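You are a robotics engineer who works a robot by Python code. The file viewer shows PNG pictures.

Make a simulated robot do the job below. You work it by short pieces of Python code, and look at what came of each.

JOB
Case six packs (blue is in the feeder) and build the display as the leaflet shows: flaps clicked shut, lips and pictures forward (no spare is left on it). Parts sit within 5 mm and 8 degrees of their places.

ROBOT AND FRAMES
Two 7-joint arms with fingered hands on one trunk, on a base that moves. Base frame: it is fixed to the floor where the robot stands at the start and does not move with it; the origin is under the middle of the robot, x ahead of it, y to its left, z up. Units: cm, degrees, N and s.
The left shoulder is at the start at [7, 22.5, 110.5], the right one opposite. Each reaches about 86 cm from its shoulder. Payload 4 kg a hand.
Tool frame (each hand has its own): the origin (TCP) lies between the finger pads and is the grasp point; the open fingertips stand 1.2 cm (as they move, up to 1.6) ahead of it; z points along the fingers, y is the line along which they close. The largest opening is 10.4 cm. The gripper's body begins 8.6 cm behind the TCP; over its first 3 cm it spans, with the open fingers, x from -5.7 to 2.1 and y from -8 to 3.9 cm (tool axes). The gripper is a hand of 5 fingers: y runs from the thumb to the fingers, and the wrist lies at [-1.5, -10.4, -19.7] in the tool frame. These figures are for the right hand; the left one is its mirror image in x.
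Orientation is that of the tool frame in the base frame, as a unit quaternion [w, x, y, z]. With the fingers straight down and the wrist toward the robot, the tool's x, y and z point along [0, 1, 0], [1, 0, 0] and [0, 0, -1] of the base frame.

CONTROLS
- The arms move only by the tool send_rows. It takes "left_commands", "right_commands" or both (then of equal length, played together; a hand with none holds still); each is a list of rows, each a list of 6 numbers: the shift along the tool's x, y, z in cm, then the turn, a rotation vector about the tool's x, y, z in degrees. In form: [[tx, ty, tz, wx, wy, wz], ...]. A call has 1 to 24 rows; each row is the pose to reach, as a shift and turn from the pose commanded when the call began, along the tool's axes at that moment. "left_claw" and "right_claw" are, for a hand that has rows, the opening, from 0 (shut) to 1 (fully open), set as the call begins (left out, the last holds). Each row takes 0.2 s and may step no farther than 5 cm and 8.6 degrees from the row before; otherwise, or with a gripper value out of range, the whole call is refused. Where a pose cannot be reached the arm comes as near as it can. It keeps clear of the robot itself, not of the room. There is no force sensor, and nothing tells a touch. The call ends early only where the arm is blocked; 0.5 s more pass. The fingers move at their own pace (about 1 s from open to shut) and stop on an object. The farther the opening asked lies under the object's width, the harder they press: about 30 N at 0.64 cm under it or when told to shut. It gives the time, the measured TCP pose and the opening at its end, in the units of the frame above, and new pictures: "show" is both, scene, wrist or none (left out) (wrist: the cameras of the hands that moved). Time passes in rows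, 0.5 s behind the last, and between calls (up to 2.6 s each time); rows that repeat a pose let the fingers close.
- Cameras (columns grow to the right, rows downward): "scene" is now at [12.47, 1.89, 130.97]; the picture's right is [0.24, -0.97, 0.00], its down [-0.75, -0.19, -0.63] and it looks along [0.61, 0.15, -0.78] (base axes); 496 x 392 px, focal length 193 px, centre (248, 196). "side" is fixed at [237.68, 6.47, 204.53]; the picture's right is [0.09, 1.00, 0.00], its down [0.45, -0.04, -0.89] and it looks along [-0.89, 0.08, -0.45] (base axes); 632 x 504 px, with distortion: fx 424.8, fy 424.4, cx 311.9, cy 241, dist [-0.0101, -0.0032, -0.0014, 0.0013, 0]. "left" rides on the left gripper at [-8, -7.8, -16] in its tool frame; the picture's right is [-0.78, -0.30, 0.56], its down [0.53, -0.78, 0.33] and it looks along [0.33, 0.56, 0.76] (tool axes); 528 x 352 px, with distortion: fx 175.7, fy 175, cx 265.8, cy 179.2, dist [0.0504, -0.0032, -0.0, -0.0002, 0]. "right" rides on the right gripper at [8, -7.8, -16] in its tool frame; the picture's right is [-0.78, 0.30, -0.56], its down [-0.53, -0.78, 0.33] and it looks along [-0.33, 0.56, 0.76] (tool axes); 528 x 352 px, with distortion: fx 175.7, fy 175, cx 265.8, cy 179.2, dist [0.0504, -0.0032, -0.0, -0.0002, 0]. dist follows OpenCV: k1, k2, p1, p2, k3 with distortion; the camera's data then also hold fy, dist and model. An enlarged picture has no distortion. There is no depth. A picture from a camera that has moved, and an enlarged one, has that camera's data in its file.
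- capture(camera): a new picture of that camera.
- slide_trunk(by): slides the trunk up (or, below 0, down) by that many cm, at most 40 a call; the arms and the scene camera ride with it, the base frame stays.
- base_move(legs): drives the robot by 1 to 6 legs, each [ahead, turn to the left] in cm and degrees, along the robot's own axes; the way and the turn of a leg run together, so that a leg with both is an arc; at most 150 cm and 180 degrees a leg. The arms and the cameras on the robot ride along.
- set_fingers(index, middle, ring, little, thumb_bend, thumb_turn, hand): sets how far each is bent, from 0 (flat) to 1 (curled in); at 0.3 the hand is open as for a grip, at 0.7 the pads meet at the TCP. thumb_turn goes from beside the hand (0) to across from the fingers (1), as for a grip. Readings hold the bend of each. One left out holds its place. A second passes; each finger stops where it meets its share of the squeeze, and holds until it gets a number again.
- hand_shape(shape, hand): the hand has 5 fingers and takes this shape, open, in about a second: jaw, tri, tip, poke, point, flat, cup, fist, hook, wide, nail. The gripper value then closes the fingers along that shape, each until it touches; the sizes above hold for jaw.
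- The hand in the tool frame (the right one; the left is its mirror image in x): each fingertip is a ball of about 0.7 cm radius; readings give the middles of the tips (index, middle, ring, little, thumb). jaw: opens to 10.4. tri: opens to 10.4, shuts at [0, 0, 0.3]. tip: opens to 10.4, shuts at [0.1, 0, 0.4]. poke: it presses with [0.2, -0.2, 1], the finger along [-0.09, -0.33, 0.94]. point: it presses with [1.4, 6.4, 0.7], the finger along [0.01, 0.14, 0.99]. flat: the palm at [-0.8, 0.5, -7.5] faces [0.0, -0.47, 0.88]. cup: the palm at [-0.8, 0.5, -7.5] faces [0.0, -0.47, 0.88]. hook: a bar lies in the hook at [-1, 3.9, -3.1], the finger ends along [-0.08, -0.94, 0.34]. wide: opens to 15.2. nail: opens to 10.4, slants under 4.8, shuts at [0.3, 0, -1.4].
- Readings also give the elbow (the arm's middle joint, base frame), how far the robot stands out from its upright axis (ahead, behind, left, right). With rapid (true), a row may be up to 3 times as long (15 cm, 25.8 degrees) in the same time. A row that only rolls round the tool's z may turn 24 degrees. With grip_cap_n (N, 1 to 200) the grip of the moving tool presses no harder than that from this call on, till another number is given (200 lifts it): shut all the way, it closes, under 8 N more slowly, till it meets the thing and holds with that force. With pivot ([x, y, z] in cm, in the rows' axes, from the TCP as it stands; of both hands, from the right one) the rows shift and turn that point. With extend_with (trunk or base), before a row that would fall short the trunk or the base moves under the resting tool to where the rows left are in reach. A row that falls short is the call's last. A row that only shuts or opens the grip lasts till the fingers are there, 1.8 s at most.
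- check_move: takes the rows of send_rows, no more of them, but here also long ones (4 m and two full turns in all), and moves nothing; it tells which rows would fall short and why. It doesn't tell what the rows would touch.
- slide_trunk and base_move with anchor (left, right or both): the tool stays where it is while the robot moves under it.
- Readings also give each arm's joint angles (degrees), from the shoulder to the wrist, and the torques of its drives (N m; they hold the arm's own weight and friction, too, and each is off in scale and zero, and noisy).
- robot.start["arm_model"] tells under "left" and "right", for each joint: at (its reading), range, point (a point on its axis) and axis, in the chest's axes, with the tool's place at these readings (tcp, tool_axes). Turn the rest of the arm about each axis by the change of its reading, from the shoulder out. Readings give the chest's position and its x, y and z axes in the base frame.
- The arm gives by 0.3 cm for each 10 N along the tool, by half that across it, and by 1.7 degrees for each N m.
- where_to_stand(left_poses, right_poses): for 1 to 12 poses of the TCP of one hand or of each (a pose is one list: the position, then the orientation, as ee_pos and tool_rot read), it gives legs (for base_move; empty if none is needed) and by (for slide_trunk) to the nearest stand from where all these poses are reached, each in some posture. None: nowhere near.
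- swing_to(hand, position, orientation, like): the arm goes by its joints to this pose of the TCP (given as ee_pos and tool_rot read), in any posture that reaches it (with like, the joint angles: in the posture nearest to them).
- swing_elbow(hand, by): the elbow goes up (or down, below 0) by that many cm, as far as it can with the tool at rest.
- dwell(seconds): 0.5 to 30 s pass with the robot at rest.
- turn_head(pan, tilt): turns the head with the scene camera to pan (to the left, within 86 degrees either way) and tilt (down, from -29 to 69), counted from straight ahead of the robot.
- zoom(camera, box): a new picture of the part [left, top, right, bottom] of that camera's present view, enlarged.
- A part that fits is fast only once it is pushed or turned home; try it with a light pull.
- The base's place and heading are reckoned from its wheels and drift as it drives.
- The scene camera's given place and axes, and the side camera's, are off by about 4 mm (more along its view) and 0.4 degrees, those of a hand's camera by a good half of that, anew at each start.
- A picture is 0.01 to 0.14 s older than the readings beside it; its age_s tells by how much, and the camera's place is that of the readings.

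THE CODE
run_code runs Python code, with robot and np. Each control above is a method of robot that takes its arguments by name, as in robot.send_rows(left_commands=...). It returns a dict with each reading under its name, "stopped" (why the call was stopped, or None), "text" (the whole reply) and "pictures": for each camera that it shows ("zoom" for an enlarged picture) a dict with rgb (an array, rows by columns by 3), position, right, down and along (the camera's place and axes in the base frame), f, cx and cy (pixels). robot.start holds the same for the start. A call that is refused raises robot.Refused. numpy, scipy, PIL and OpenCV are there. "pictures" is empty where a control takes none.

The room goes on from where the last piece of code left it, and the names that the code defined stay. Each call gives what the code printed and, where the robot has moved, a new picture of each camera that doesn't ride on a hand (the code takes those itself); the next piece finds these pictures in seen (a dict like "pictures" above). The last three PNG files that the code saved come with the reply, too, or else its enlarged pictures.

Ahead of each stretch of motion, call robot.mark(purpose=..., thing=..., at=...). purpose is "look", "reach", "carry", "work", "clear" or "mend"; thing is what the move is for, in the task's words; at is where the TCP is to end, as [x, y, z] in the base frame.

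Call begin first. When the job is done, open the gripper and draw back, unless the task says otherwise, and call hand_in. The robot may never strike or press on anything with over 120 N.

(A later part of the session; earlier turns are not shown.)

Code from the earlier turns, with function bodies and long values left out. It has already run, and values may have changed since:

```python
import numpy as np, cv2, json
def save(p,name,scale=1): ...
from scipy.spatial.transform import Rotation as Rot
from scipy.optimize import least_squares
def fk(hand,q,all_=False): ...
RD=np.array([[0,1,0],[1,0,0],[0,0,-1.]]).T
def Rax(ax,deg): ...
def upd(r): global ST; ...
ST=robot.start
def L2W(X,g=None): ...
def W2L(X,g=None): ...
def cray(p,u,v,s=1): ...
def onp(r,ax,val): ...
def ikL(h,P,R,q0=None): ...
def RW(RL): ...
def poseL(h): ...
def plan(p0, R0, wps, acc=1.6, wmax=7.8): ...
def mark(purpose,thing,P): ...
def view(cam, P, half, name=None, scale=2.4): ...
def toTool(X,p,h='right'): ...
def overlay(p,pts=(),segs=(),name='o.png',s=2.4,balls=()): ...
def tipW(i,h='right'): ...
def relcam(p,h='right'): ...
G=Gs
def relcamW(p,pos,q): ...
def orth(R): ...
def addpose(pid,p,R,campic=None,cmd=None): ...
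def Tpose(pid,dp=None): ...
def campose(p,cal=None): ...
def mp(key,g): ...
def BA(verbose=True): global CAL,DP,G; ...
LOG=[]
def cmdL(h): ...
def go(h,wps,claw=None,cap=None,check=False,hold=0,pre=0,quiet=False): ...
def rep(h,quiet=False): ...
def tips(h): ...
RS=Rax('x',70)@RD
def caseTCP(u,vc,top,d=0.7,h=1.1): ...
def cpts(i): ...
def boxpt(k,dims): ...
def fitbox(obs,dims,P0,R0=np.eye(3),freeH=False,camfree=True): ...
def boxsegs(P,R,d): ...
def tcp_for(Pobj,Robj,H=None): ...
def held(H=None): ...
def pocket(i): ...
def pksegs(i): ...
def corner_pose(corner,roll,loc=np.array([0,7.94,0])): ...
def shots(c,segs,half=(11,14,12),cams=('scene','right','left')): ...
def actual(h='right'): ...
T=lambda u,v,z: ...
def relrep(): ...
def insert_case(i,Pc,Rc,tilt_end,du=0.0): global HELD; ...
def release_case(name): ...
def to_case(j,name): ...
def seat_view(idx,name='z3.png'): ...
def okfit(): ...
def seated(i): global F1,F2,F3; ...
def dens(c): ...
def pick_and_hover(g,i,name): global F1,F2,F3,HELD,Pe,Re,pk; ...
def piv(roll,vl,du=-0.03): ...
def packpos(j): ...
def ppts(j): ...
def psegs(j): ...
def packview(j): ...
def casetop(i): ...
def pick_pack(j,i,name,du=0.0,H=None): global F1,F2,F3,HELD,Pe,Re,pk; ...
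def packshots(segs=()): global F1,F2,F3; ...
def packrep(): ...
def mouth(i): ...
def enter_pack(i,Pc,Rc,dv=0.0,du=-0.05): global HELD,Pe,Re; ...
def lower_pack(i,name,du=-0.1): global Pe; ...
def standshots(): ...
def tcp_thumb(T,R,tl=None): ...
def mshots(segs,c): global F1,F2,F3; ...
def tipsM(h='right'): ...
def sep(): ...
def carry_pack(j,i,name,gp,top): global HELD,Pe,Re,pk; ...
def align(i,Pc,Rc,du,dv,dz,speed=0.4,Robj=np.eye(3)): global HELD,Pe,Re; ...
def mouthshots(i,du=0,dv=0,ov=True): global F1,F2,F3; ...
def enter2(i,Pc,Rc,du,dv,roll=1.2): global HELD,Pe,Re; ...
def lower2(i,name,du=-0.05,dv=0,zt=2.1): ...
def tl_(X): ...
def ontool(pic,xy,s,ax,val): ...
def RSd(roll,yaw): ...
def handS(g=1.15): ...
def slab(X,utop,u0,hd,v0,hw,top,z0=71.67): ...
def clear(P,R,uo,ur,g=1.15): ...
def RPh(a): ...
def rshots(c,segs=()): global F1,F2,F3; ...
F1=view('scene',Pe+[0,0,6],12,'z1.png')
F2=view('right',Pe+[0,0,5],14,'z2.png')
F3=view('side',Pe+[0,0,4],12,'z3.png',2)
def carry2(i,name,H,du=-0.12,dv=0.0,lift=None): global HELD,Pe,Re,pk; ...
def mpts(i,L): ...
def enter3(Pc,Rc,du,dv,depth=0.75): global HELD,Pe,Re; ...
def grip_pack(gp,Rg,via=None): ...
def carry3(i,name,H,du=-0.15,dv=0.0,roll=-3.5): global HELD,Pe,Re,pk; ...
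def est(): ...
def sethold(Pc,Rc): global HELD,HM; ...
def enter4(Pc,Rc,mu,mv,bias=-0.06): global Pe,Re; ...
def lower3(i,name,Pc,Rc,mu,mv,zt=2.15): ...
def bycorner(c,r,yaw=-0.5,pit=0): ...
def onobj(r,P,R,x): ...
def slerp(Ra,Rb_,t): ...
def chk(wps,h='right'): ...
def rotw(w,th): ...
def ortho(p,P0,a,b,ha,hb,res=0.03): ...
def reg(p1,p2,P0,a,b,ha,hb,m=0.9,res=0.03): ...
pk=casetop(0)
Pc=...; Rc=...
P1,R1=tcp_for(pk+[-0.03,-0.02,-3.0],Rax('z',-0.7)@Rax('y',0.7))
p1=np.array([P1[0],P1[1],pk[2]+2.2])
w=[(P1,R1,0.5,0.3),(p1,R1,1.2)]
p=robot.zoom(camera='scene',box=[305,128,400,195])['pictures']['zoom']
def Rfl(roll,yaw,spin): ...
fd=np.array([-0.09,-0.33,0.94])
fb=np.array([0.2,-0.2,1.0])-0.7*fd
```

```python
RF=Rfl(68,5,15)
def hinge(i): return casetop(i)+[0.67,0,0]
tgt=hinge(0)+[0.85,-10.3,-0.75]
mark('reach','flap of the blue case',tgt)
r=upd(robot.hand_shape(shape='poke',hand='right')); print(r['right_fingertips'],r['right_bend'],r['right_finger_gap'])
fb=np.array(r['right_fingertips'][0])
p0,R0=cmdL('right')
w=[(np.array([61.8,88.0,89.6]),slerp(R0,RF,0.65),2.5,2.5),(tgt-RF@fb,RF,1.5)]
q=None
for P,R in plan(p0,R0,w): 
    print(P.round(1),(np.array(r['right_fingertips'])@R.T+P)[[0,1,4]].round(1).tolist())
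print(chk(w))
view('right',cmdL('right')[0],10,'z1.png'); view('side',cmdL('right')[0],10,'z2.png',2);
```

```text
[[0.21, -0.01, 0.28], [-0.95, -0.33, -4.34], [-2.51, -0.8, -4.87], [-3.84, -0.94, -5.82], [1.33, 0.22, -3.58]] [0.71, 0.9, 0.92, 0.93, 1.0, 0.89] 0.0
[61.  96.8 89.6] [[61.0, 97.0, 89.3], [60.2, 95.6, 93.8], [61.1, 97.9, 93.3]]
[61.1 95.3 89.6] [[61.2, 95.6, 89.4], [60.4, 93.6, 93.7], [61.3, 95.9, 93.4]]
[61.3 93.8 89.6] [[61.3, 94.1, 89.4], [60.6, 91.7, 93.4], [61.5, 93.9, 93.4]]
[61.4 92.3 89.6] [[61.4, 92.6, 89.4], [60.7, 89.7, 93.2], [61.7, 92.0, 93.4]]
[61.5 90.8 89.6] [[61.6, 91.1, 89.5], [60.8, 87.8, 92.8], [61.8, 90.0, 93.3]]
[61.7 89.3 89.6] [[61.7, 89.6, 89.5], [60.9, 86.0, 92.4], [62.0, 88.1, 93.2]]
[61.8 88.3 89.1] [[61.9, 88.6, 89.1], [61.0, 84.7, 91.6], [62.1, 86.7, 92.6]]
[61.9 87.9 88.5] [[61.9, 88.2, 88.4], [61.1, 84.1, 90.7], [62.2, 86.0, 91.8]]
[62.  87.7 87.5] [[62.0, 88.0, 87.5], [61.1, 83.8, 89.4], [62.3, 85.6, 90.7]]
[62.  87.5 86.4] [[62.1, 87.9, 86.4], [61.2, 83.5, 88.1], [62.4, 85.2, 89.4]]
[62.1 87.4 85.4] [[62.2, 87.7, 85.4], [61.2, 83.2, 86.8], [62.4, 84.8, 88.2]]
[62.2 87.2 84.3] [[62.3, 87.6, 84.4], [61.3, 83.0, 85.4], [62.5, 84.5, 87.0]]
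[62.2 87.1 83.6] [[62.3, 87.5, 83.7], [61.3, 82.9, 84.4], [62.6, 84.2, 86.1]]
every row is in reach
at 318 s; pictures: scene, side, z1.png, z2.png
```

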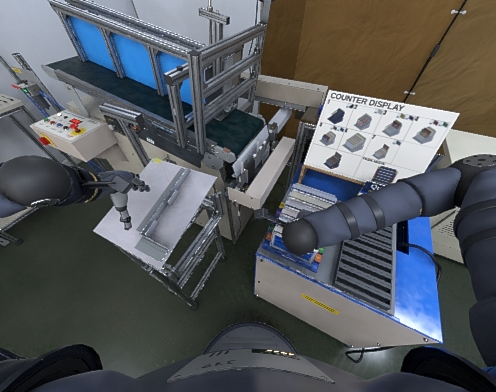

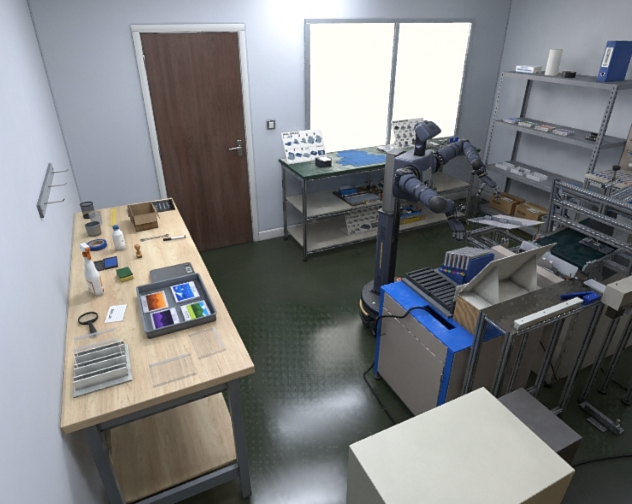

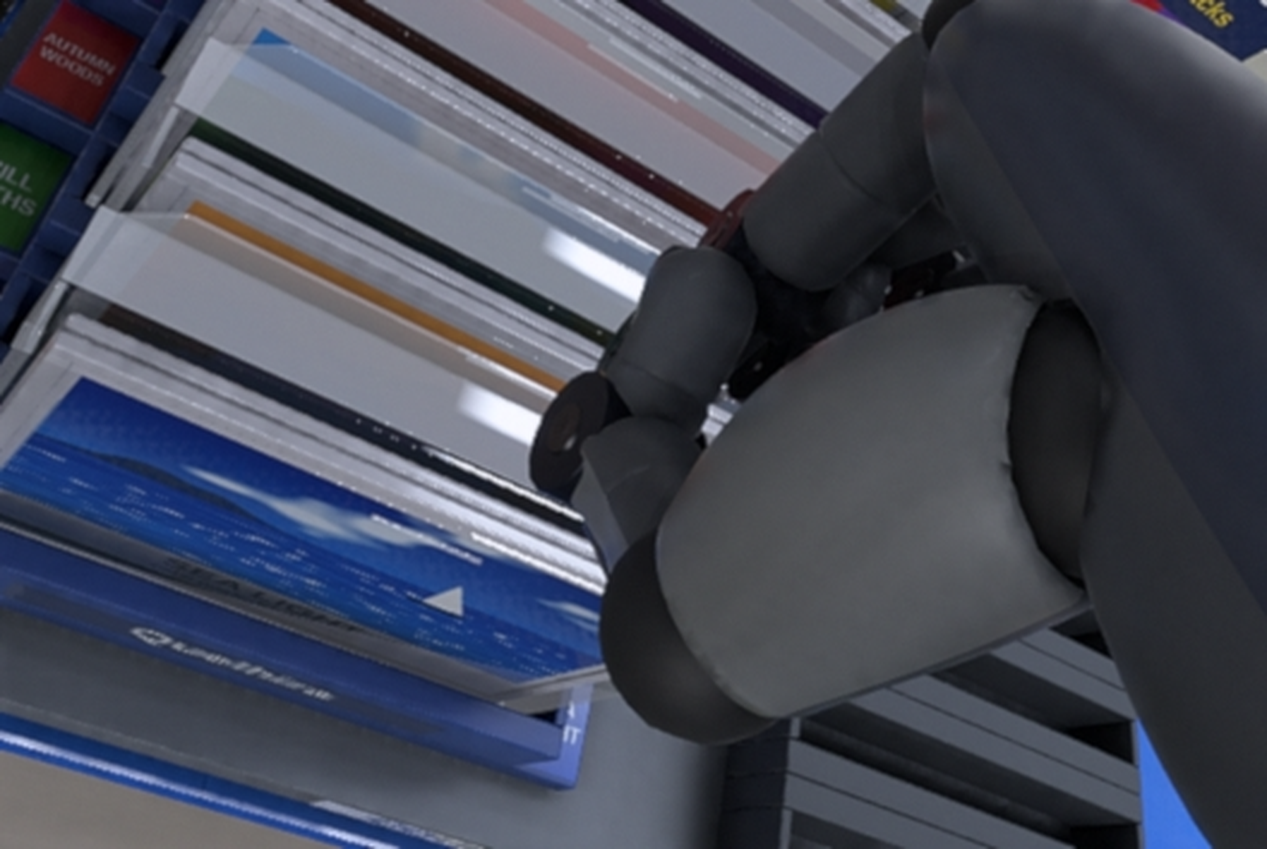

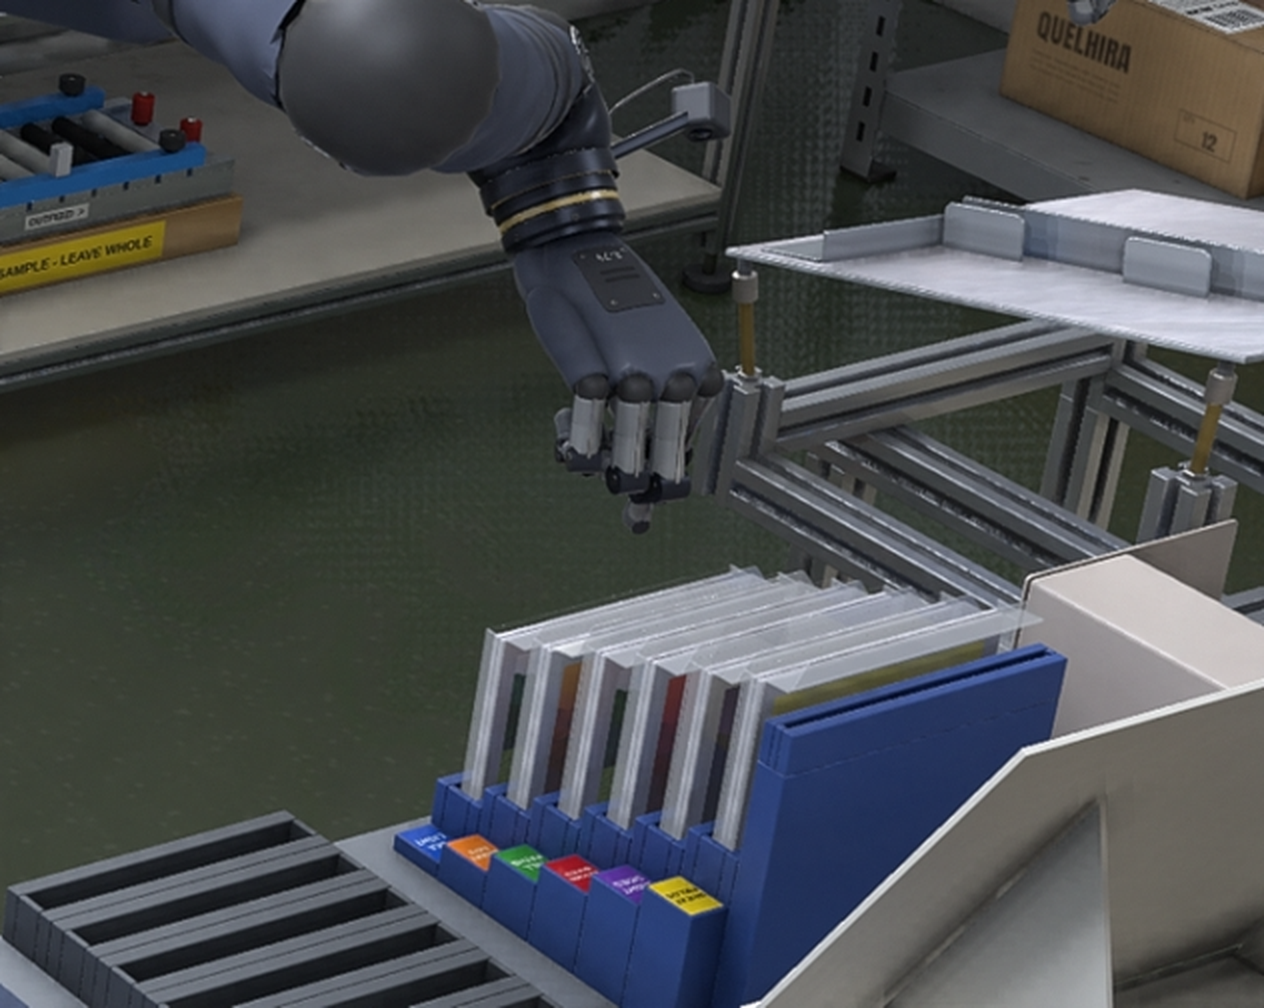

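```python
fd=np.array([0.01,0.14,0.99]); fb=np.array([1.4,6.4,0.7])-0.7*fd
for roll,yaw,spin in [(70,-10,0),(70,-20,0),(70,-20,15),(70,-15,25),(72,-25,20),(65,-10,15),(75,-10,30),(62,-15,-20)]:
    R=Rfl(roll,yaw,spin); print((roll,yaw,spin),'finger',(R@fd).round(2),'y',R[:,1].round(2))
    q=np.array([-20,40,0,110,45,-30,65.])
    for i in (0,2,5):
        P=casetop(i)+[1,-7.5,0]-R@fb; r=ikL('right',P,R,q); print('    ',i,r[0],r[1],r[2],r[3],'wrist',(P+R@[-1.5,-10.4,-19.7]).round(0),'cam',(P+R@[8,-7.8,-16]).round(0))
```

```text
(70, -10, 0) finger [-0.02  0.94 -0.33] y [0.98 0.17 0.  ]
     0 [ -3.  73. -66. 113.  75.  37.  46.] 0.0 31 [ 47.  48. 112.] wrist [49. 68. 88.] cam [50. 75. 96.]
     2 [-28.  15.  19. 110.  93. -48.  -2.] 0.0 34 [25. 61. 94.] wrist [55. 68. 91.] cam [57. 75. 98.]
     5 [-12.  23.  19. 101.  90. -51.   8.] 0.0 43 [35. 61. 93.] wrist [65. 68. 94.] cam [ 67.  75. 102.]
(70, -20, 0) finger [-0.19  0.93 -0.33] y [0.94 0.34 0.  ]
     0 [  0.  75. -65. 108.  52.  34.  69.] 0.0 36 [ 48.  48. 113.] wrist [53. 66. 88.] cam [53. 73. 96.]
     2 [-23.  19.  21. 103.  98. -60.  -6.] 0.0 41 [29. 61. 94.] wrist [59. 66. 91.] cam [60. 73. 98.]
     5 [ -6.  27.  18.  92.  97. -62.   1.] 0.0 50 [39. 61. 94.] wrist [69. 66. 94.] cam [ 69.  73. 102.]
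(70, -20, 15) finger [-0.19  0.91 -0.36] y [ 0.94  0.25 -0.24]
     0 [-35.  16.  20. 117.  86. -56.  13.] 0.0 27 [22. 59. 96.] wrist [52. 68. 93.] cam [55. 75. 99.]
     2 [-25.  23.  19. 112.  86. -57.  21.] 0.0 32 [29. 58. 95.] wrist [59. 68. 95.] cam [ 61.  75. 102.]
     5 [ -9.  34.  14. 100.  90. -58.  27.] 0.0 44 [39. 57. 96.] wrist [69. 68. 99.] cam [ 71.  75. 105.]
(70, -15, 25) finger [-0.11  0.92 -0.39] y [ 0.91  0.09 -0.4 ]
     0 [-43.  60.  -8. 125.  51.  -7.  82.] 0.0 19 [ 37.  45. 110.] wrist [50. 70. 95.] cam [ 55.  77. 101.]
     2 [-28.  73. -16. 120.  62.  -3.  86.] 0.0 24 [ 44.  46. 113.] wrist [57. 70. 98.] cam [ 62.  77. 103.]
     5 [-11.  40.  10. 108.  80. -52.  52.] 0.0 36 [40. 55. 98.] wrist [ 67.  70. 101.] cam [ 72.  77. 107.]
(72, -25, 20) finger [-0.27  0.9  -0.34] y [ 0.9   0.3  -0.33]
     0 [-33.  19.  20. 116.  87. -61.  19.] 0.0 28 [25. 58. 96.] wrist [54. 67. 93.] cam [ 57.  75. 100.]
     2 [-23.  27.  18. 110.  89. -61.  25.] 0.0 34 [31. 57. 96.] wrist [61. 67. 96.] cam [ 63.  75. 102.]
     5 [ -6.  38.  11.  97.  94. -61.  29.] 0.0 47 [42. 56. 97.] wrist [71. 67. 99.] cam [ 73.  75. 106.]
(65, -10, 15) finger [-0.02  0.9  -0.44] y [ 0.97  0.06 -0.23]
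     0 [-45.  48.  -4. 125.  43. -10.  72.] 0.0 19 [ 31.  47. 106.] wrist [48. 70. 94.] cam [ 52.  78. 100.]
     2 [-30.  20.  17. 121.  68. -47.  35.] 0.0 23 [26. 59. 96.] wrist [55. 70. 96.] cam [ 58.  78. 103.]
     5 [ -1.  75. -33. 111.  68.  -4.  80.] 0.0 33 [ 48.  48. 114.] wrist [ 65.  70. 100.] cam [ 68.  78. 106.]
(75, -10, 30) finger [-0.04  0.95 -0.32] y [ 0.88  0.02 -0.48]
     0 [-44.  51.  -3. 126.  57. -12.  80.] 0.0 18 [ 33.  47. 107.] wrist [49. 70. 95.] cam [ 55.  77. 101.]
     2 [-28.  22.  17. 122.  70. -52.  54.] 0.0 22 [27. 58. 96.] wrist [56. 70. 98.] cam [ 62.  77. 103.]
     5 [-13.  37.  11. 110.  76. -51.  62.] 0.0 34 [39. 56. 97.] wrist [ 66.  70. 101.] cam [ 72.  77. 107.]
(62, -15, -20) finger [-0.11  0.9  -0.41] y [0.87 0.4  0.3 ]
     0 [ -1.  72. -64. 103.  49.  40.  52.] 0.0 41 [ 47.  48. 111.] wrist [53. 66. 86.] cam [50. 73. 93.]
     2 [  5.  73. -60.  99.  40.  36.  67.] 0.0 45 [ 49.  49. 112.] wrist [60. 66. 89.] cam [57. 73. 96.]
     5 [ 23.  71. -64.  87.  25.  36.  92.] 0.0 57 [ 52.  50. 112.] wrist [70. 66. 92.] cam [67. 73. 99.]
at 318 s; pictures: none, as the robot has not moved
```

```python
RF=Rfl(72,-18,12)
r=upd(robot.hand_shape(shape='point',hand='right')); print(r['right_fingertips'],r['right_bend'])
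fb=np.array(r['right_fingertips'][0])
p0,R0=cmdL('right'); t0=p0+R0@fb; print('tip now',t0)
def tipw(T,R,*a): return (np.array(T,float)-R@fb,R)+a
w=[tipw([65.0,87.5,90.0],slerp(R0,RF,0.62),2.5,2.5),tipw(tgt,RF,1.5)]
for P,R in plan(p0,R0,w): 
    X=np.array(list(r['right_fingertips'])+[[-1.1,3,-2.2],[-4.5,3,-3.5],[-5.5,0,-5]])@R.T+P; print(X[[0,5,6,7]].round(1).tolist())
t=chk(w); print(t)
```

```text
[[1.35, 6.4, 0.12], [-1.05, -0.78, -5.48], [-2.53, -1.06, -5.72], [-3.83, -1.12, -6.18], [1.98, 3.2, -2.74]] [0.25, 0.98, 0.96, 0.96, 1.0, 0.62]
tip now [67.4  98.34 89.99]
[[67.2, 97.4, 90.0], [63.5, 95.1, 91.9], [63.1, 91.7, 93.0], [59.9, 90.9, 94.3]]
[[66.9, 95.7, 89.9], [63.2, 93.2, 91.7], [62.9, 89.6, 92.4], [59.8, 88.6, 93.7]]
[[66.5, 94.1, 89.9], [63.0, 91.2, 91.5], [62.8, 87.6, 91.8], [59.8, 86.4, 93.0]]
[[66.1, 92.4, 89.9], [62.7, 89.3, 91.3], [62.6, 85.7, 91.1], [59.6, 84.2, 92.3]]
[[65.7, 90.7, 89.9], [62.4, 87.4, 91.0], [62.4, 83.8, 90.4], [59.5, 82.2, 91.5]]
[[65.4, 89.1, 90.0], [62.2, 85.6, 90.7], [62.2, 82.1, 89.7], [59.4, 80.3, 90.7]]
[[65.0, 88.0, 89.6], [61.8, 84.3, 90.1], [61.9, 81.0, 88.7], [59.1, 79.0, 89.6]]
[[64.6, 87.6, 89.0], [61.6, 83.9, 89.3], [61.6, 80.6, 87.7], [58.9, 78.6, 88.5]]
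[[64.2, 87.5, 88.1], [61.2, 83.8, 88.2], [61.3, 80.6, 86.4], [58.6, 78.5, 87.1]]
[[63.8, 87.5, 87.2], [60.9, 83.7, 87.1], [60.9, 80.7, 85.0], [58.3, 78.5, 85.6]]
[[63.4, 87.5, 86.2], [60.5, 83.7, 85.9], [60.6, 80.8, 83.7], [58.0, 78.5, 84.1]]
[[63.0, 87.5, 85.3], [60.2, 83.7, 84.7], [60.2, 81.0, 82.3], [57.6, 78.6, 82.6]]
[[62.6, 87.5, 84.3], [59.8, 83.7, 83.6], [59.8, 81.2, 81.0], [57.3, 78.8, 81.2]]
[[62.3, 87.5, 83.7], [59.5, 83.7, 82.8], [59.5, 81.3, 80.0], [57.0, 78.9, 80.1]]
right hand would fall short: row 10, 11, 12, 13, 14, 15 (row 10: joint 3, 7 at its end (1 is at the shoulder); short by 1.2 cm and 5.0 degrees; another posture of the arm reaches the last pose; with extend_with the robot looks for a place from which the rows are in reach)
at 319 s; pictures: scene, side
```

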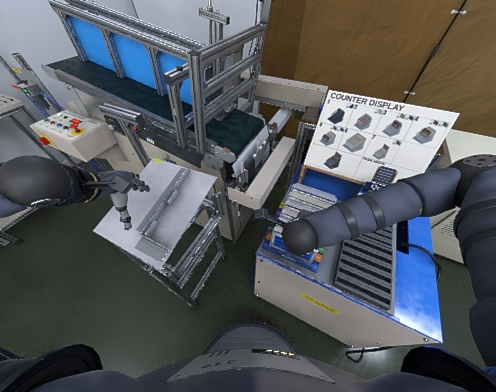

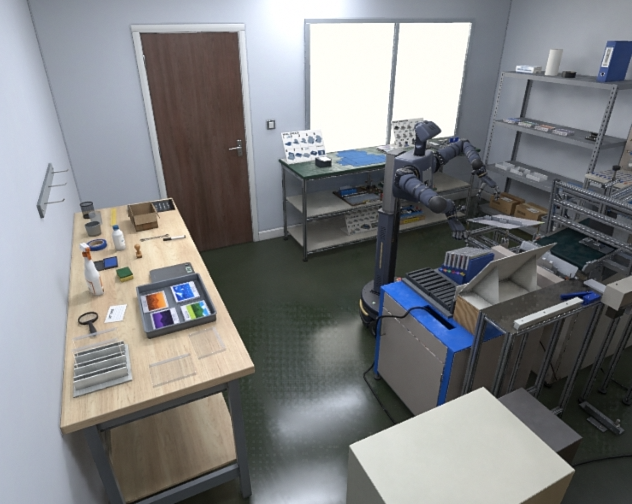

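```python
def chkfull(wps,h='right'):
    return chk(wps,h)[:170]
for roll,yaw,spin in [(72,-18,0),(70,-10,0),(70,-18,-15),(68,-8,-15),(65,-10,-30),(62,-10,0),(72,0,-15),(72,0,-30)]:
    R=Rfl(roll,yaw,spin)
    w=[tipw([65.0,87.5,90.0],slerp(R0,R,0.62),2.5,2.5),tipw(tgt,R,1.5)]
    w2=w+[tipw(hinge(0)+[-1,-7.3,0.7],R,1.5),tipw(hinge(5)+[1.5,-7.3,-0.7],R,4.0)]
    print((roll,yaw,spin),(R@fd).round(2),chkfull(w),'|',chkfull(w2)[:60])
```

```text
(72, -18, 0) [-0.16  0.94 -0.3 ] right hand would fall short: row 9, 10, 11, 12, 13, 14, 15, 16 (row 9: joint 3, 7 at its end (1 is at the shoulder); short by 0.6 cm and 2.0 degrees; another posture of t | right hand would fall short: row 9, 10, 11, 12, 13, 14, 15, 
(70, -10, 0) [-0.02  0.94 -0.33] right hand would fall short: row 9 (row 9: joint 7 at its end (1 is at the shoulder); short by 0.9 cm and 4.0 degrees; another posture of the arm reaches the last pose; w | right hand would fall short: row 9 (row 9: joint 7 at its en
(70, -18, -15) [-0.17  0.94 -0.3 ] right hand would fall short: row 8 (row 8: joint 7 at its end (1 is at the shoulder); short by 0.4 cm and 2.0 degrees; another posture of the arm reaches the last pose; w | right hand would fall short: row 4 (row 4: joint 7 at its en
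(68, -8, -15) [ 0.    0.94 -0.33] every row is in reach | every row is in reach
(65, -10, -30) [-0.05  0.94 -0.35] right hand would fall short: row 9 (row 9: joint 7 at its end (1 is at the shoulder); short by 1.0 cm and 4.0 degrees; another posture of the arm reaches the last pose; w | right hand would fall short: row 5 (row 5: joint 7 at its en
(62, -10, 0) [-0.01  0.89 -0.46] right hand would fall short: row 9 (row 9: joint 7 at its end (1 is at the shoulder); short by 0.5 cm and 2.0 degrees; another posture of the arm reaches the last pose; w | right hand would fall short: row 9 (row 9: joint 7 at its en
(72, 0, -15) [ 0.13  0.96 -0.26] every row is in reach | every row is in reach
(72, 0, -30) [ 0.12  0.97 -0.23] right hand would fall short: row 9 (row 9: joint 7 at its end (1 is at the shoulder); short by 0.9 cm and 4.0 degrees; another posture of the arm reaches the last pose; w | right hand would fall short: row 5 (row 5: joint 7 at its en
at 319 s; pictures: scene, side
```

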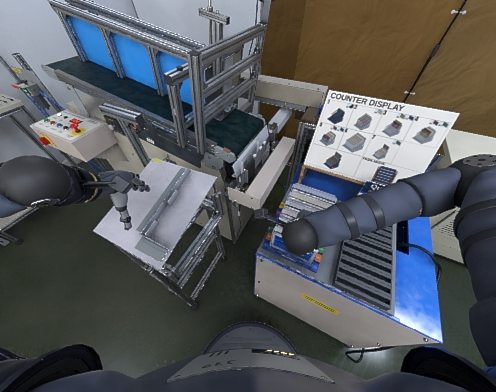

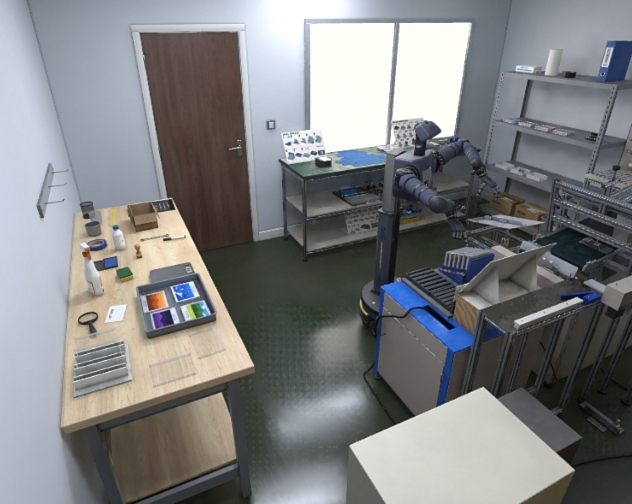

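```python
RF=Rfl(72,-16,6)
w=[tipw([65.0,86.5,90.0],slerp(R0,RF,0.55),2.5)]
t=chk(w); print(t)
if 'every row' in t:
    go('right',w); print(W2L(ST['right_elbow']))
    q=np.array(ST['right_joint angles']); P,R=cmdL('right')
    for q0 in ([-20,30,0,120,30,-50,70],[10,30,-40,120,10,-60,100],q):
        print(ikL('right',P,R,np.array(q0,float)))
```

```text
every row is in reach
t=321.2 right cmd [58.64 84.97 89.73] err [ 0.07 -0.    0.07 -0.22  0.09  0.08] gap 0.0 q [71, 94, -123, 140, -15, -33, 142] chest 123.24
[ 46.8   45.39 122.41]
(array([-35.,  17.,  23., 140.,  45., -63.,  36.]), np.float64(0.0), 4, array([23., 59., 97.]))
(array([-35.,  17.,  23., 140.,  45., -63.,  36.]), np.float64(0.0), 4, array([23., 59., 97.]))
(array([ 25.,  93., -79., 140., -20., -34., 149.]), np.float64(0.0), 4, array([ 48.,  46., 123.]))
at 321 s; pictures: scene, side
```

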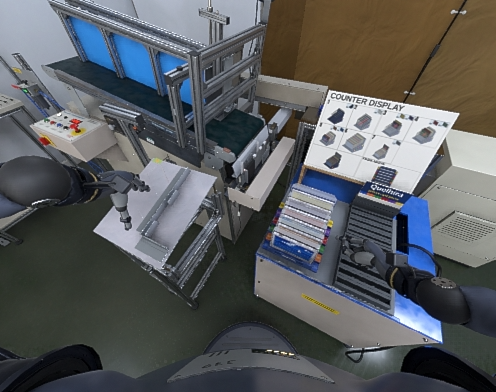

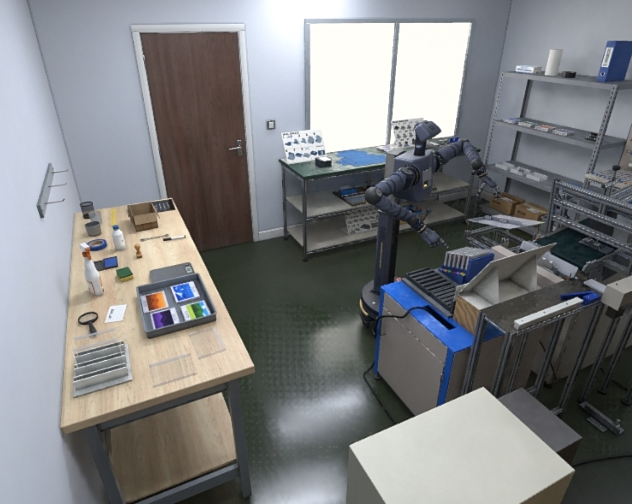

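```python
r=upd(robot.swing_elbow(hand='right',by=-24)); print(r['stopped'],r['text'][:200]); rep('right'); print(W2L(ST['right_elbow']))
w=[tipw(tgt,RF,1.5)]
print(chk(w)); print(chk(w+[tipw(hinge(0)+[-1,-7.3,0.7],RF,1.5),tipw(hinge(5)+[1.5,-7.3,-0.7],RF,4.0)]))
S0=view('scene',np.array([69,97,87.]),13,'z1.png')
```

```text
None time: 322.2
left_ee_pos: [-7.69, 142.85, 104.18]
left_tool_rot: [0.0, 0.371, 0.929, 0.0]
left_finger_gap: 10.34
left_shape: jaw
left_bend: [0.3, 0.3, 0.3, 0.3, 0.3, 0.97]
left_fingertips: [[-0.62, 5.8
t=322.2 right cmd [58.64 84.97 89.73] err [ 0.08 -0.05  0.05 -0.36 -0.1  -0.08] gap 0.0 q [82, 95, -133, 141, -13, -33, 139] chest 122.88
[ 46.16  45.02 121.78]
right hand would fall short: row 3, 4, 5, 6, 7, 8, 9, 10 (row 3: joint 3, 7 at its end (1 is at the shoulder); short by 0.4 cm and 2.0 degrees; another posture of the arm reaches the last pose; with extend_with the robot looks for a place from which the rows are in reach)
right hand would fall short: row 3, 4, 5, 6, 7, 8, 9, 10, 11, 12, 13, 14, 15, 16, 17, 18 (row 3: joint 3, 7 at its end (1 is at the shoulder); short by 0.6 cm and 3.0 degrees; another posture of the arm reaches the last pose; with extend_with the robot looks for a place from which the rows are in reach)
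at 322 s; pictures: scene, side, z1.png
```

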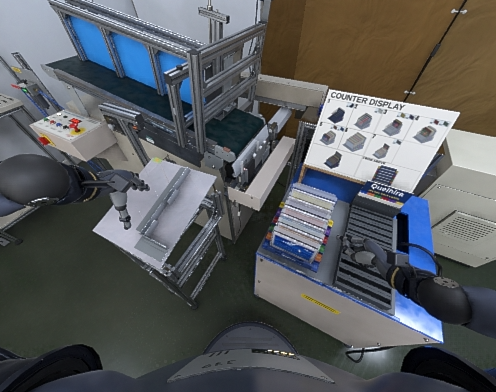

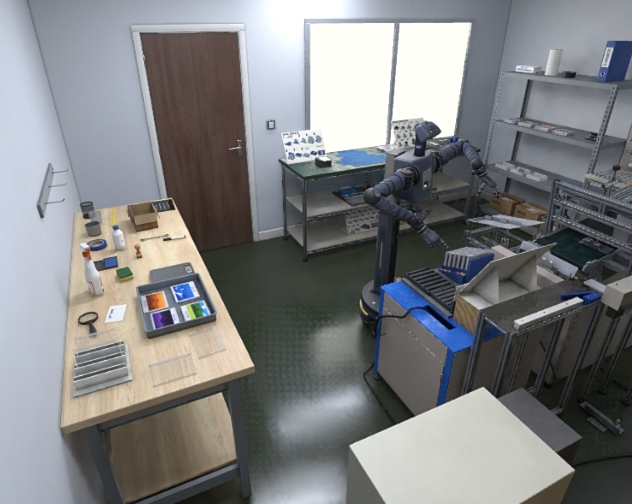

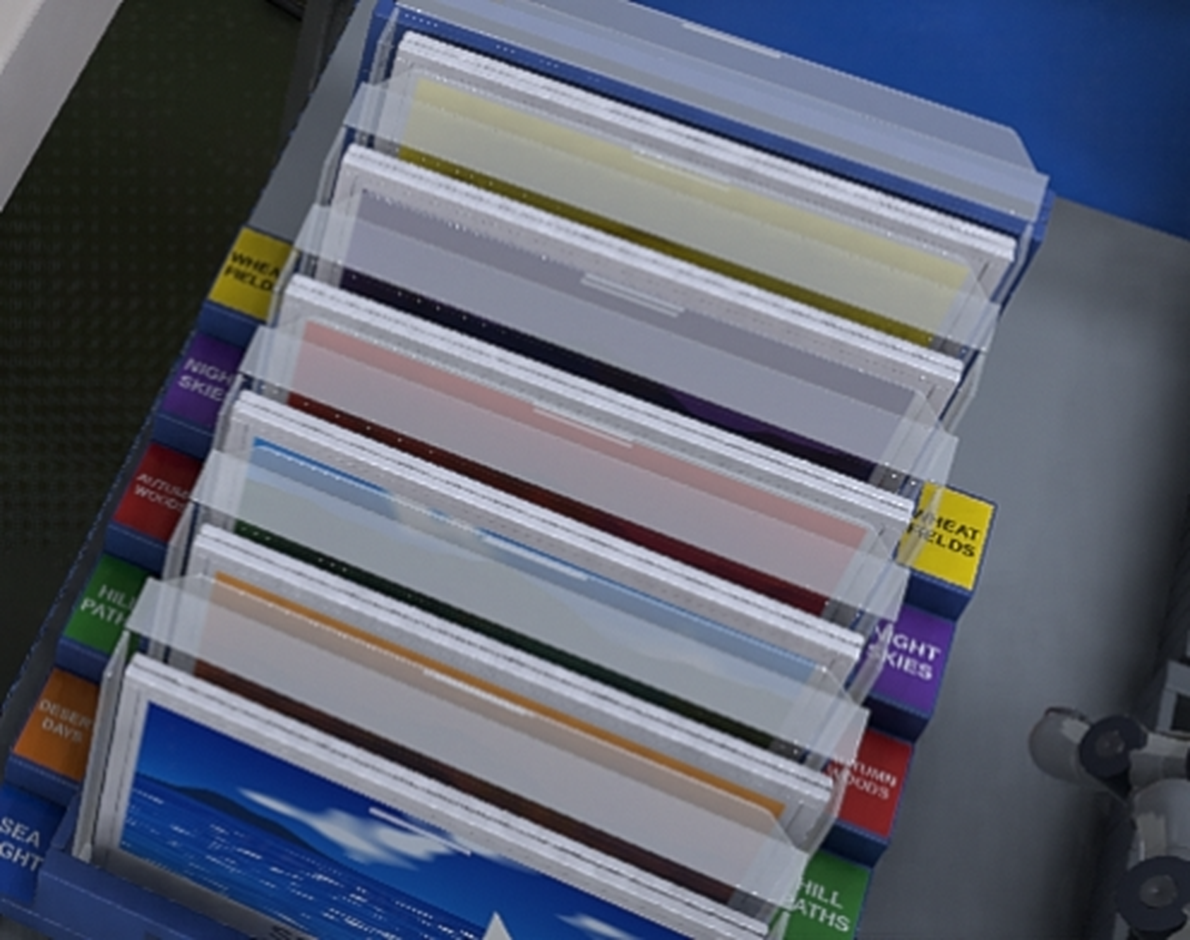

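```python
def fkL(h,q):
    hd=ST['robot x, y, heading'][2]; Q=Rax('z',hd); c=np.array(ST['chest position']); o=fk(h,q,True)
    return W2L(Q@o[0]+c),Rax('z',-G['psi'])@Q@o[1],W2L(Q@o[2][3]+c)
q0=np.array(ST['right_joint angles'])
RF=Rfl(72,-16,6)
for T,like in [([63,85.5,87],[-35,16,20,117,86,-56,13]),([63,85.5,87],[0,75,-65,108,52,34,69]),([65,83,92],[-35,16,20,117,86,-56,13])]:
    P,R=tipw(T,RF); r=ikL('right',P,R,np.array(like,float)); print(T,r)
    for t in np.linspace(0,1,11):
        p,Rr,el=fkL('right',q0+(r[0]-q0)*t); print('   ',(p+Rr@fb).round(1),'knuckle',(p+Rr@[-5,3,-4]).round(0),'cam',(p+Rr@[8,-7.8,-16]).round(0),'elbow',el.round(0))
```

```text
[63, 85.5, 87] (array([-35.,  11.,  31., 114.,  97., -64.,  -1.]), np.float64(0.0), 30, array([21., 61., 95.]))
    [65.1 86.6 90. ] knuckle [62. 79. 89.] cam [ 53.  81. 108.] elbow [ 46.  45. 122.]
    [66.3 90.2 89.3] knuckle [65. 82. 89.] cam [ 53.  84. 107.] elbow [ 51.  47. 121.]
    [66.  95.1 88.6] knuckle [65. 87. 89.] cam [ 54.  89. 106.] elbow [ 54.  50. 118.]
    [ 64.6 100.4  88.4] knuckle [65. 92. 89.] cam [ 53.  93. 106.] elbow [ 55.  53. 114.]
    [ 62.7 105.1  88.8] knuckle [64. 97. 89.] cam [ 53.  96. 107.] elbow [ 55.  55. 109.]
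    [ 61.1 108.4  89.8] knuckle [ 63. 100.  89.] cam [ 54.  97. 108.] elbow [ 53.  57. 104.]
    [ 60.5 109.7  90.9] knuckle [ 62. 102.  90.] cam [ 55.  97. 108.] elbow [49. 58. 99.]
    [ 61.2 108.5  91.5] knuckle [ 62. 101.  89.] cam [ 57.  94. 108.] elbow [43. 59. 96.]
    [ 62.7 104.2  91. ] knuckle [63. 97. 88.] cam [ 59.  88. 106.] elbow [36. 60. 94.]
    [63.7 96.6 89.3] knuckle [63. 89. 85.] cam [ 58.  80. 103.] elbow [29. 60. 94.]
    [62.7 85.8 87.1] knuckle [60. 79. 83.] cam [ 53.  70. 100.] elbow [21. 61. 96.]
[63, 85.5, 87] (array([ -1.,  86., -68., 114.,  61.,  39.,  71.]), np.float64(0.0), 30, array([ 48.,  46., 119.]))
    [65.1 86.6 90. ] knuckle [62. 79. 89.] cam [ 53.  81. 108.] elbow [ 46.  45. 122.]
    [62.6 86.8 87.2] knuckle [60. 79. 87.] cam [ 52.  80. 106.] elbow [ 47.  45. 122.]
    [60.3 87.  85.3] knuckle [59. 79. 85.] cam [ 52.  80. 105.] elbow [ 47.  46. 122.]
    [58.2 87.4 84.2] knuckle [57. 79. 84.] cam [ 52.  79. 104.] elbow [ 48.  46. 122.]
    [56.7 88.  83.8] knuckle [56. 80. 83.] cam [ 52.  78. 103.] elbow [ 48.  46. 122.]
    [55.9 88.5 84. ] knuckle [55. 80. 83.] cam [ 53.  77. 103.] elbow [ 48.  46. 121.]
    [55.9 88.9 84.5] knuckle [55. 81. 83.] cam [ 53.  76. 102.] elbow [ 49.  46. 121.]
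    [56.7 89.  85.2] knuckle [56. 81. 83.] cam [ 53.  74. 102.] elbow [ 49.  46. 120.]
    [58.2 88.6 86. ] knuckle [57. 81. 83.] cam [ 54.  73. 101.] elbow [ 49.  47. 120.]
    [60.4 87.5 86.7] knuckle [59. 80. 83.] cam [ 54.  71. 101.] elbow [ 49.  46. 119.]
    [63.  85.6 87.2] knuckle [61. 79. 83.] cam [ 54.  69. 100.] elbow [ 48.  46. 119.]
[65, 83, 92] (array([-32.,  13.,  39., 118.,  98., -70.,   8.]), np.float64(0.0), 26, array([23., 60., 95.]))
    [65.1 86.6 90. ] knuckle [62. 79. 89.] cam [ 53.  81. 108.] elbow [ 46.  45. 122.]
    [66.8 90.3 90.1] knuckle [65. 82. 90.] cam [ 54.  85. 107.] elbow [ 50.  47. 121.]
    [67.1 95.3 90.2] knuckle [66. 87. 91.] cam [ 54.  89. 108.] elbow [ 54.  50. 118.]
    [ 66.2 100.6  90.7] knuckle [66. 92. 91.] cam [ 54.  93. 108.] elbow [ 55.  53. 114.]
    [ 64.8 105.   91.7] knuckle [65. 97. 92.] cam [ 54.  96. 109.] elbow [ 55.  55. 110.]
    [ 63.7 107.9  93.2] knuckle [ 65. 100.  93.] cam [ 55.  97. 111.] elbow [ 53.  57. 105.]
    [ 63.6 108.7  94.6] knuckle [ 64. 101.  93.] cam [ 57.  96. 112.] elbow [ 50.  58. 100.]
    [ 64.4 106.8  95.5] knuckle [65. 99. 93.] cam [ 59.  92. 112.] elbow [44. 59. 97.]
    [ 65.7 101.9  95.3] knuckle [66. 94. 92.] cam [ 61.  86. 110.] elbow [38. 60. 94.]
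    [66.4 94.  94.1] knuckle [65. 87. 90.] cam [ 60.  77. 107.] elbow [31. 60. 94.]
    [65.  83.3 92.7] knuckle [63. 77. 88.] cam [ 56.  67. 105.] elbow [23. 61. 95.]
at 322 s; pictures: none, as the robot has not moved
```

```python
def ikfix(P,R,j,val,q0,h='right'):
    hd=ST['robot x, y, heading'][2]; Q=Rax('z',hd); c=np.array(ST['chest position']); pos=Q.T@(L2W(P)-c); Rt=Q.T@RW(R)
    def f(q):
        p,Rq=fk(h,q); return np.r_[p-pos,Rot.from_matrix(Rq@Rt.T).as_rotvec()*30,q[j]-val]
    s=least_squares(f,q0); return s.x,np.linalg.norm(s.fun)
P,R=cmdL('right'); q=q0.copy(); man=[]
for j1 in range(80,-66,-10):
    q,e=ikfix(P,R,0,j1,q); man.append(q.copy())
    dev=max(np.linalg.norm((lambda o:o[0]+o[1]@fb)(fkL('right',q0+(q-q0)*t))-(P+R@fb)) for t in np.linspace(0,1,11))
    print(q.round(0),round(e,2),fkL('right',q)[2].round(0),'dev',round(dev,1))
for roll,yaw,spin in [(72,-16,6),(68,-8,-15),(72,0,-15),(70,0,0),(70,8,0),(70,5,-10)]:
    R=Rfl(roll,yaw,spin); w=[tipw(tgt,R,1.5)]
    print((roll,yaw,spin),chk(w)[:100],'|',chk(w+[tipw(hinge(0)+[-1,-7.3,0.7],R,1.5),tipw(hinge(5)+[1.5,-7.3,-0.7],R,4.0)])[:60])
```

```text
[  80.   95. -132.  141.  -14.  -33.  140.] 0.0 [ 46.  45. 122.] dev 0.2
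[  70.   95. -122.  141.  -15.  -33.  142.] 0.0 [ 47.  45. 122.] dev 0.2
[  60.   94. -113.  141.  -16.  -33.  144.] 0.0 [ 47.  45. 123.] dev 0.2
[  50.   94. -103.  141.  -17.  -33.  145.] 0.0 [ 47.  46. 123.] dev 0.2
[ 40.  94. -93. 141. -18. -34. 147.] 0.0 [ 48.  46. 123.] dev 0.3
[ 30.  94. -84. 141. -19. -34. 148.] 0.0 [ 48.  46. 123.] dev 0.4
[ 20.  94. -74. 141. -20. -34. 149.] 0.0 [ 48.  46. 123.] dev 0.5
[ 10.  94. -64. 141. -21. -34. 151.] 0.0 [ 48.  46. 124.] dev 0.7
[ -0.  95. -55. 141. -22. -35. 152.] 0.0 [ 49.  46. 124.] dev 1.0
[-10.  96. -45. 141. -23. -35. 154.] 0.0 [ 49.  47. 124.] dev 1.3
[-20.  97. -36. 141. -25. -36. 157.] 0.0 [ 50.  47. 125.] dev 1.9
[-30.  99. -28. 141. -27. -37. 161.] 0.0 [ 51.  48. 126.] dev 2.9
[-40. 104. -20. 141. -32. -40. 168.] 0.0 [ 53.  49. 127.] dev 4.9
[-50. 114. -15. 141. -39. -46. 182.] 0.0 [ 57.  53. 130.] dev 9.8
[-60. 134. -16. 141. -45. -61. 202.] 0.0 [ 62.  63. 132.] dev 19.8
(72, -16, 6) right hand would fall short: row 3, 4, 5, 6, 7, 8, 9, 10 (row 3: joint 3, 7 at its end (1 is at the  | right hand would fall short: row 3, 4, 5, 6, 7, 8, 9, 10, 11
(68, -8, -15) every row is in reach | every row is in reach
(72, 0, -15) every row is in reach | every row is in reach
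(70, 0, 0) every row is in reach | every row is in reach
(70, 8, 0) every row is in reach | every row is in reach
(70, 5, -10) every row is in reach | every row is in reach
at 322 s; pictures: scene, side
```

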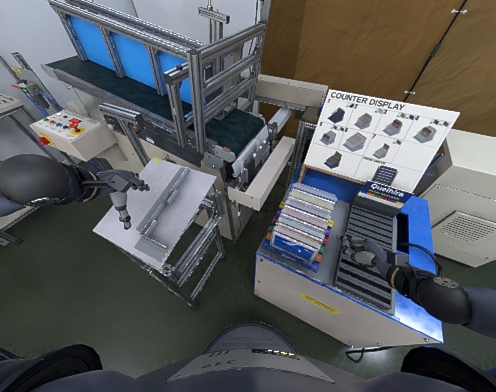

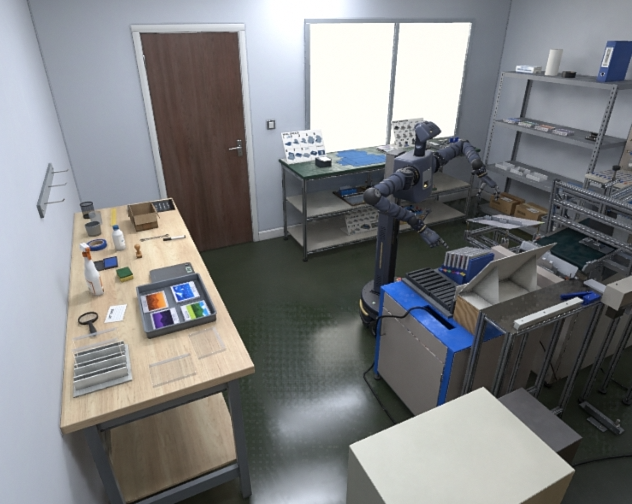

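```python
RF=Rfl(70,-2,-5)
w=[tipw(tgt,RF,1.5)]
t=chk(w+[tipw(hinge(0)+[-1,-7.3,0.7],RF,1.5),tipw(hinge(5)+[1.5,-7.3,-0.7],RF,4.0)]); print(t)
if 'every row' not in t: RF=Rfl(70,0,0); w=[tipw(tgt,RF,1.5)]
go('right',w); print(W2L(ST['right_elbow']),tipsM()[0]-hinge(0))
def flapshots(i,ov=True):
    global F1,F2,F3
    c=hinge(i)+[0,-7.5,0]; F1=view('scene',c,6); F2=view('right',c,7); F3=view('side',c,6)
    b=[(tipsM()[0],0.7)] if ov else []; segs=[(hinge(i)+[0,-7.94,0],hinge(i)+[0,7.94,0]),(hinge(i)+[0,-7.94,0],hinge(i)+[0,-7.94,-3]),(hinge(i)+[0,-7.94,0],hinge(i)+[1.46,-7.94,0.25]),(hinge(i+1)+[-1.34,-7.94,0],hinge(i+1)+[-1.34,-7.94,-4])] if ov else []
    overlay(F1,segs=segs,balls=b,name='z1.png',s=2); overlay(F2,segs=segs,balls=b,name='z2.png'); overlay(F3,segs=segs,balls=b,name='z3.png',s=2)
flapshots(0)
```

```text
every row is in reach
t=327.7 right cmd [56.09 86.47 81.91] err [ 0.11 -0.07 -0.11 -0.27 -0.02 -0.08] gap 0.0 q [-42, 17, 12, 109, -61, 32, 147] chest 123.25
[19.59 57.58 98.49] [  0.43 -10.29  -0.96]
at 328 s; pictures: scene, side, z1.png, z2.png, z3.png
```

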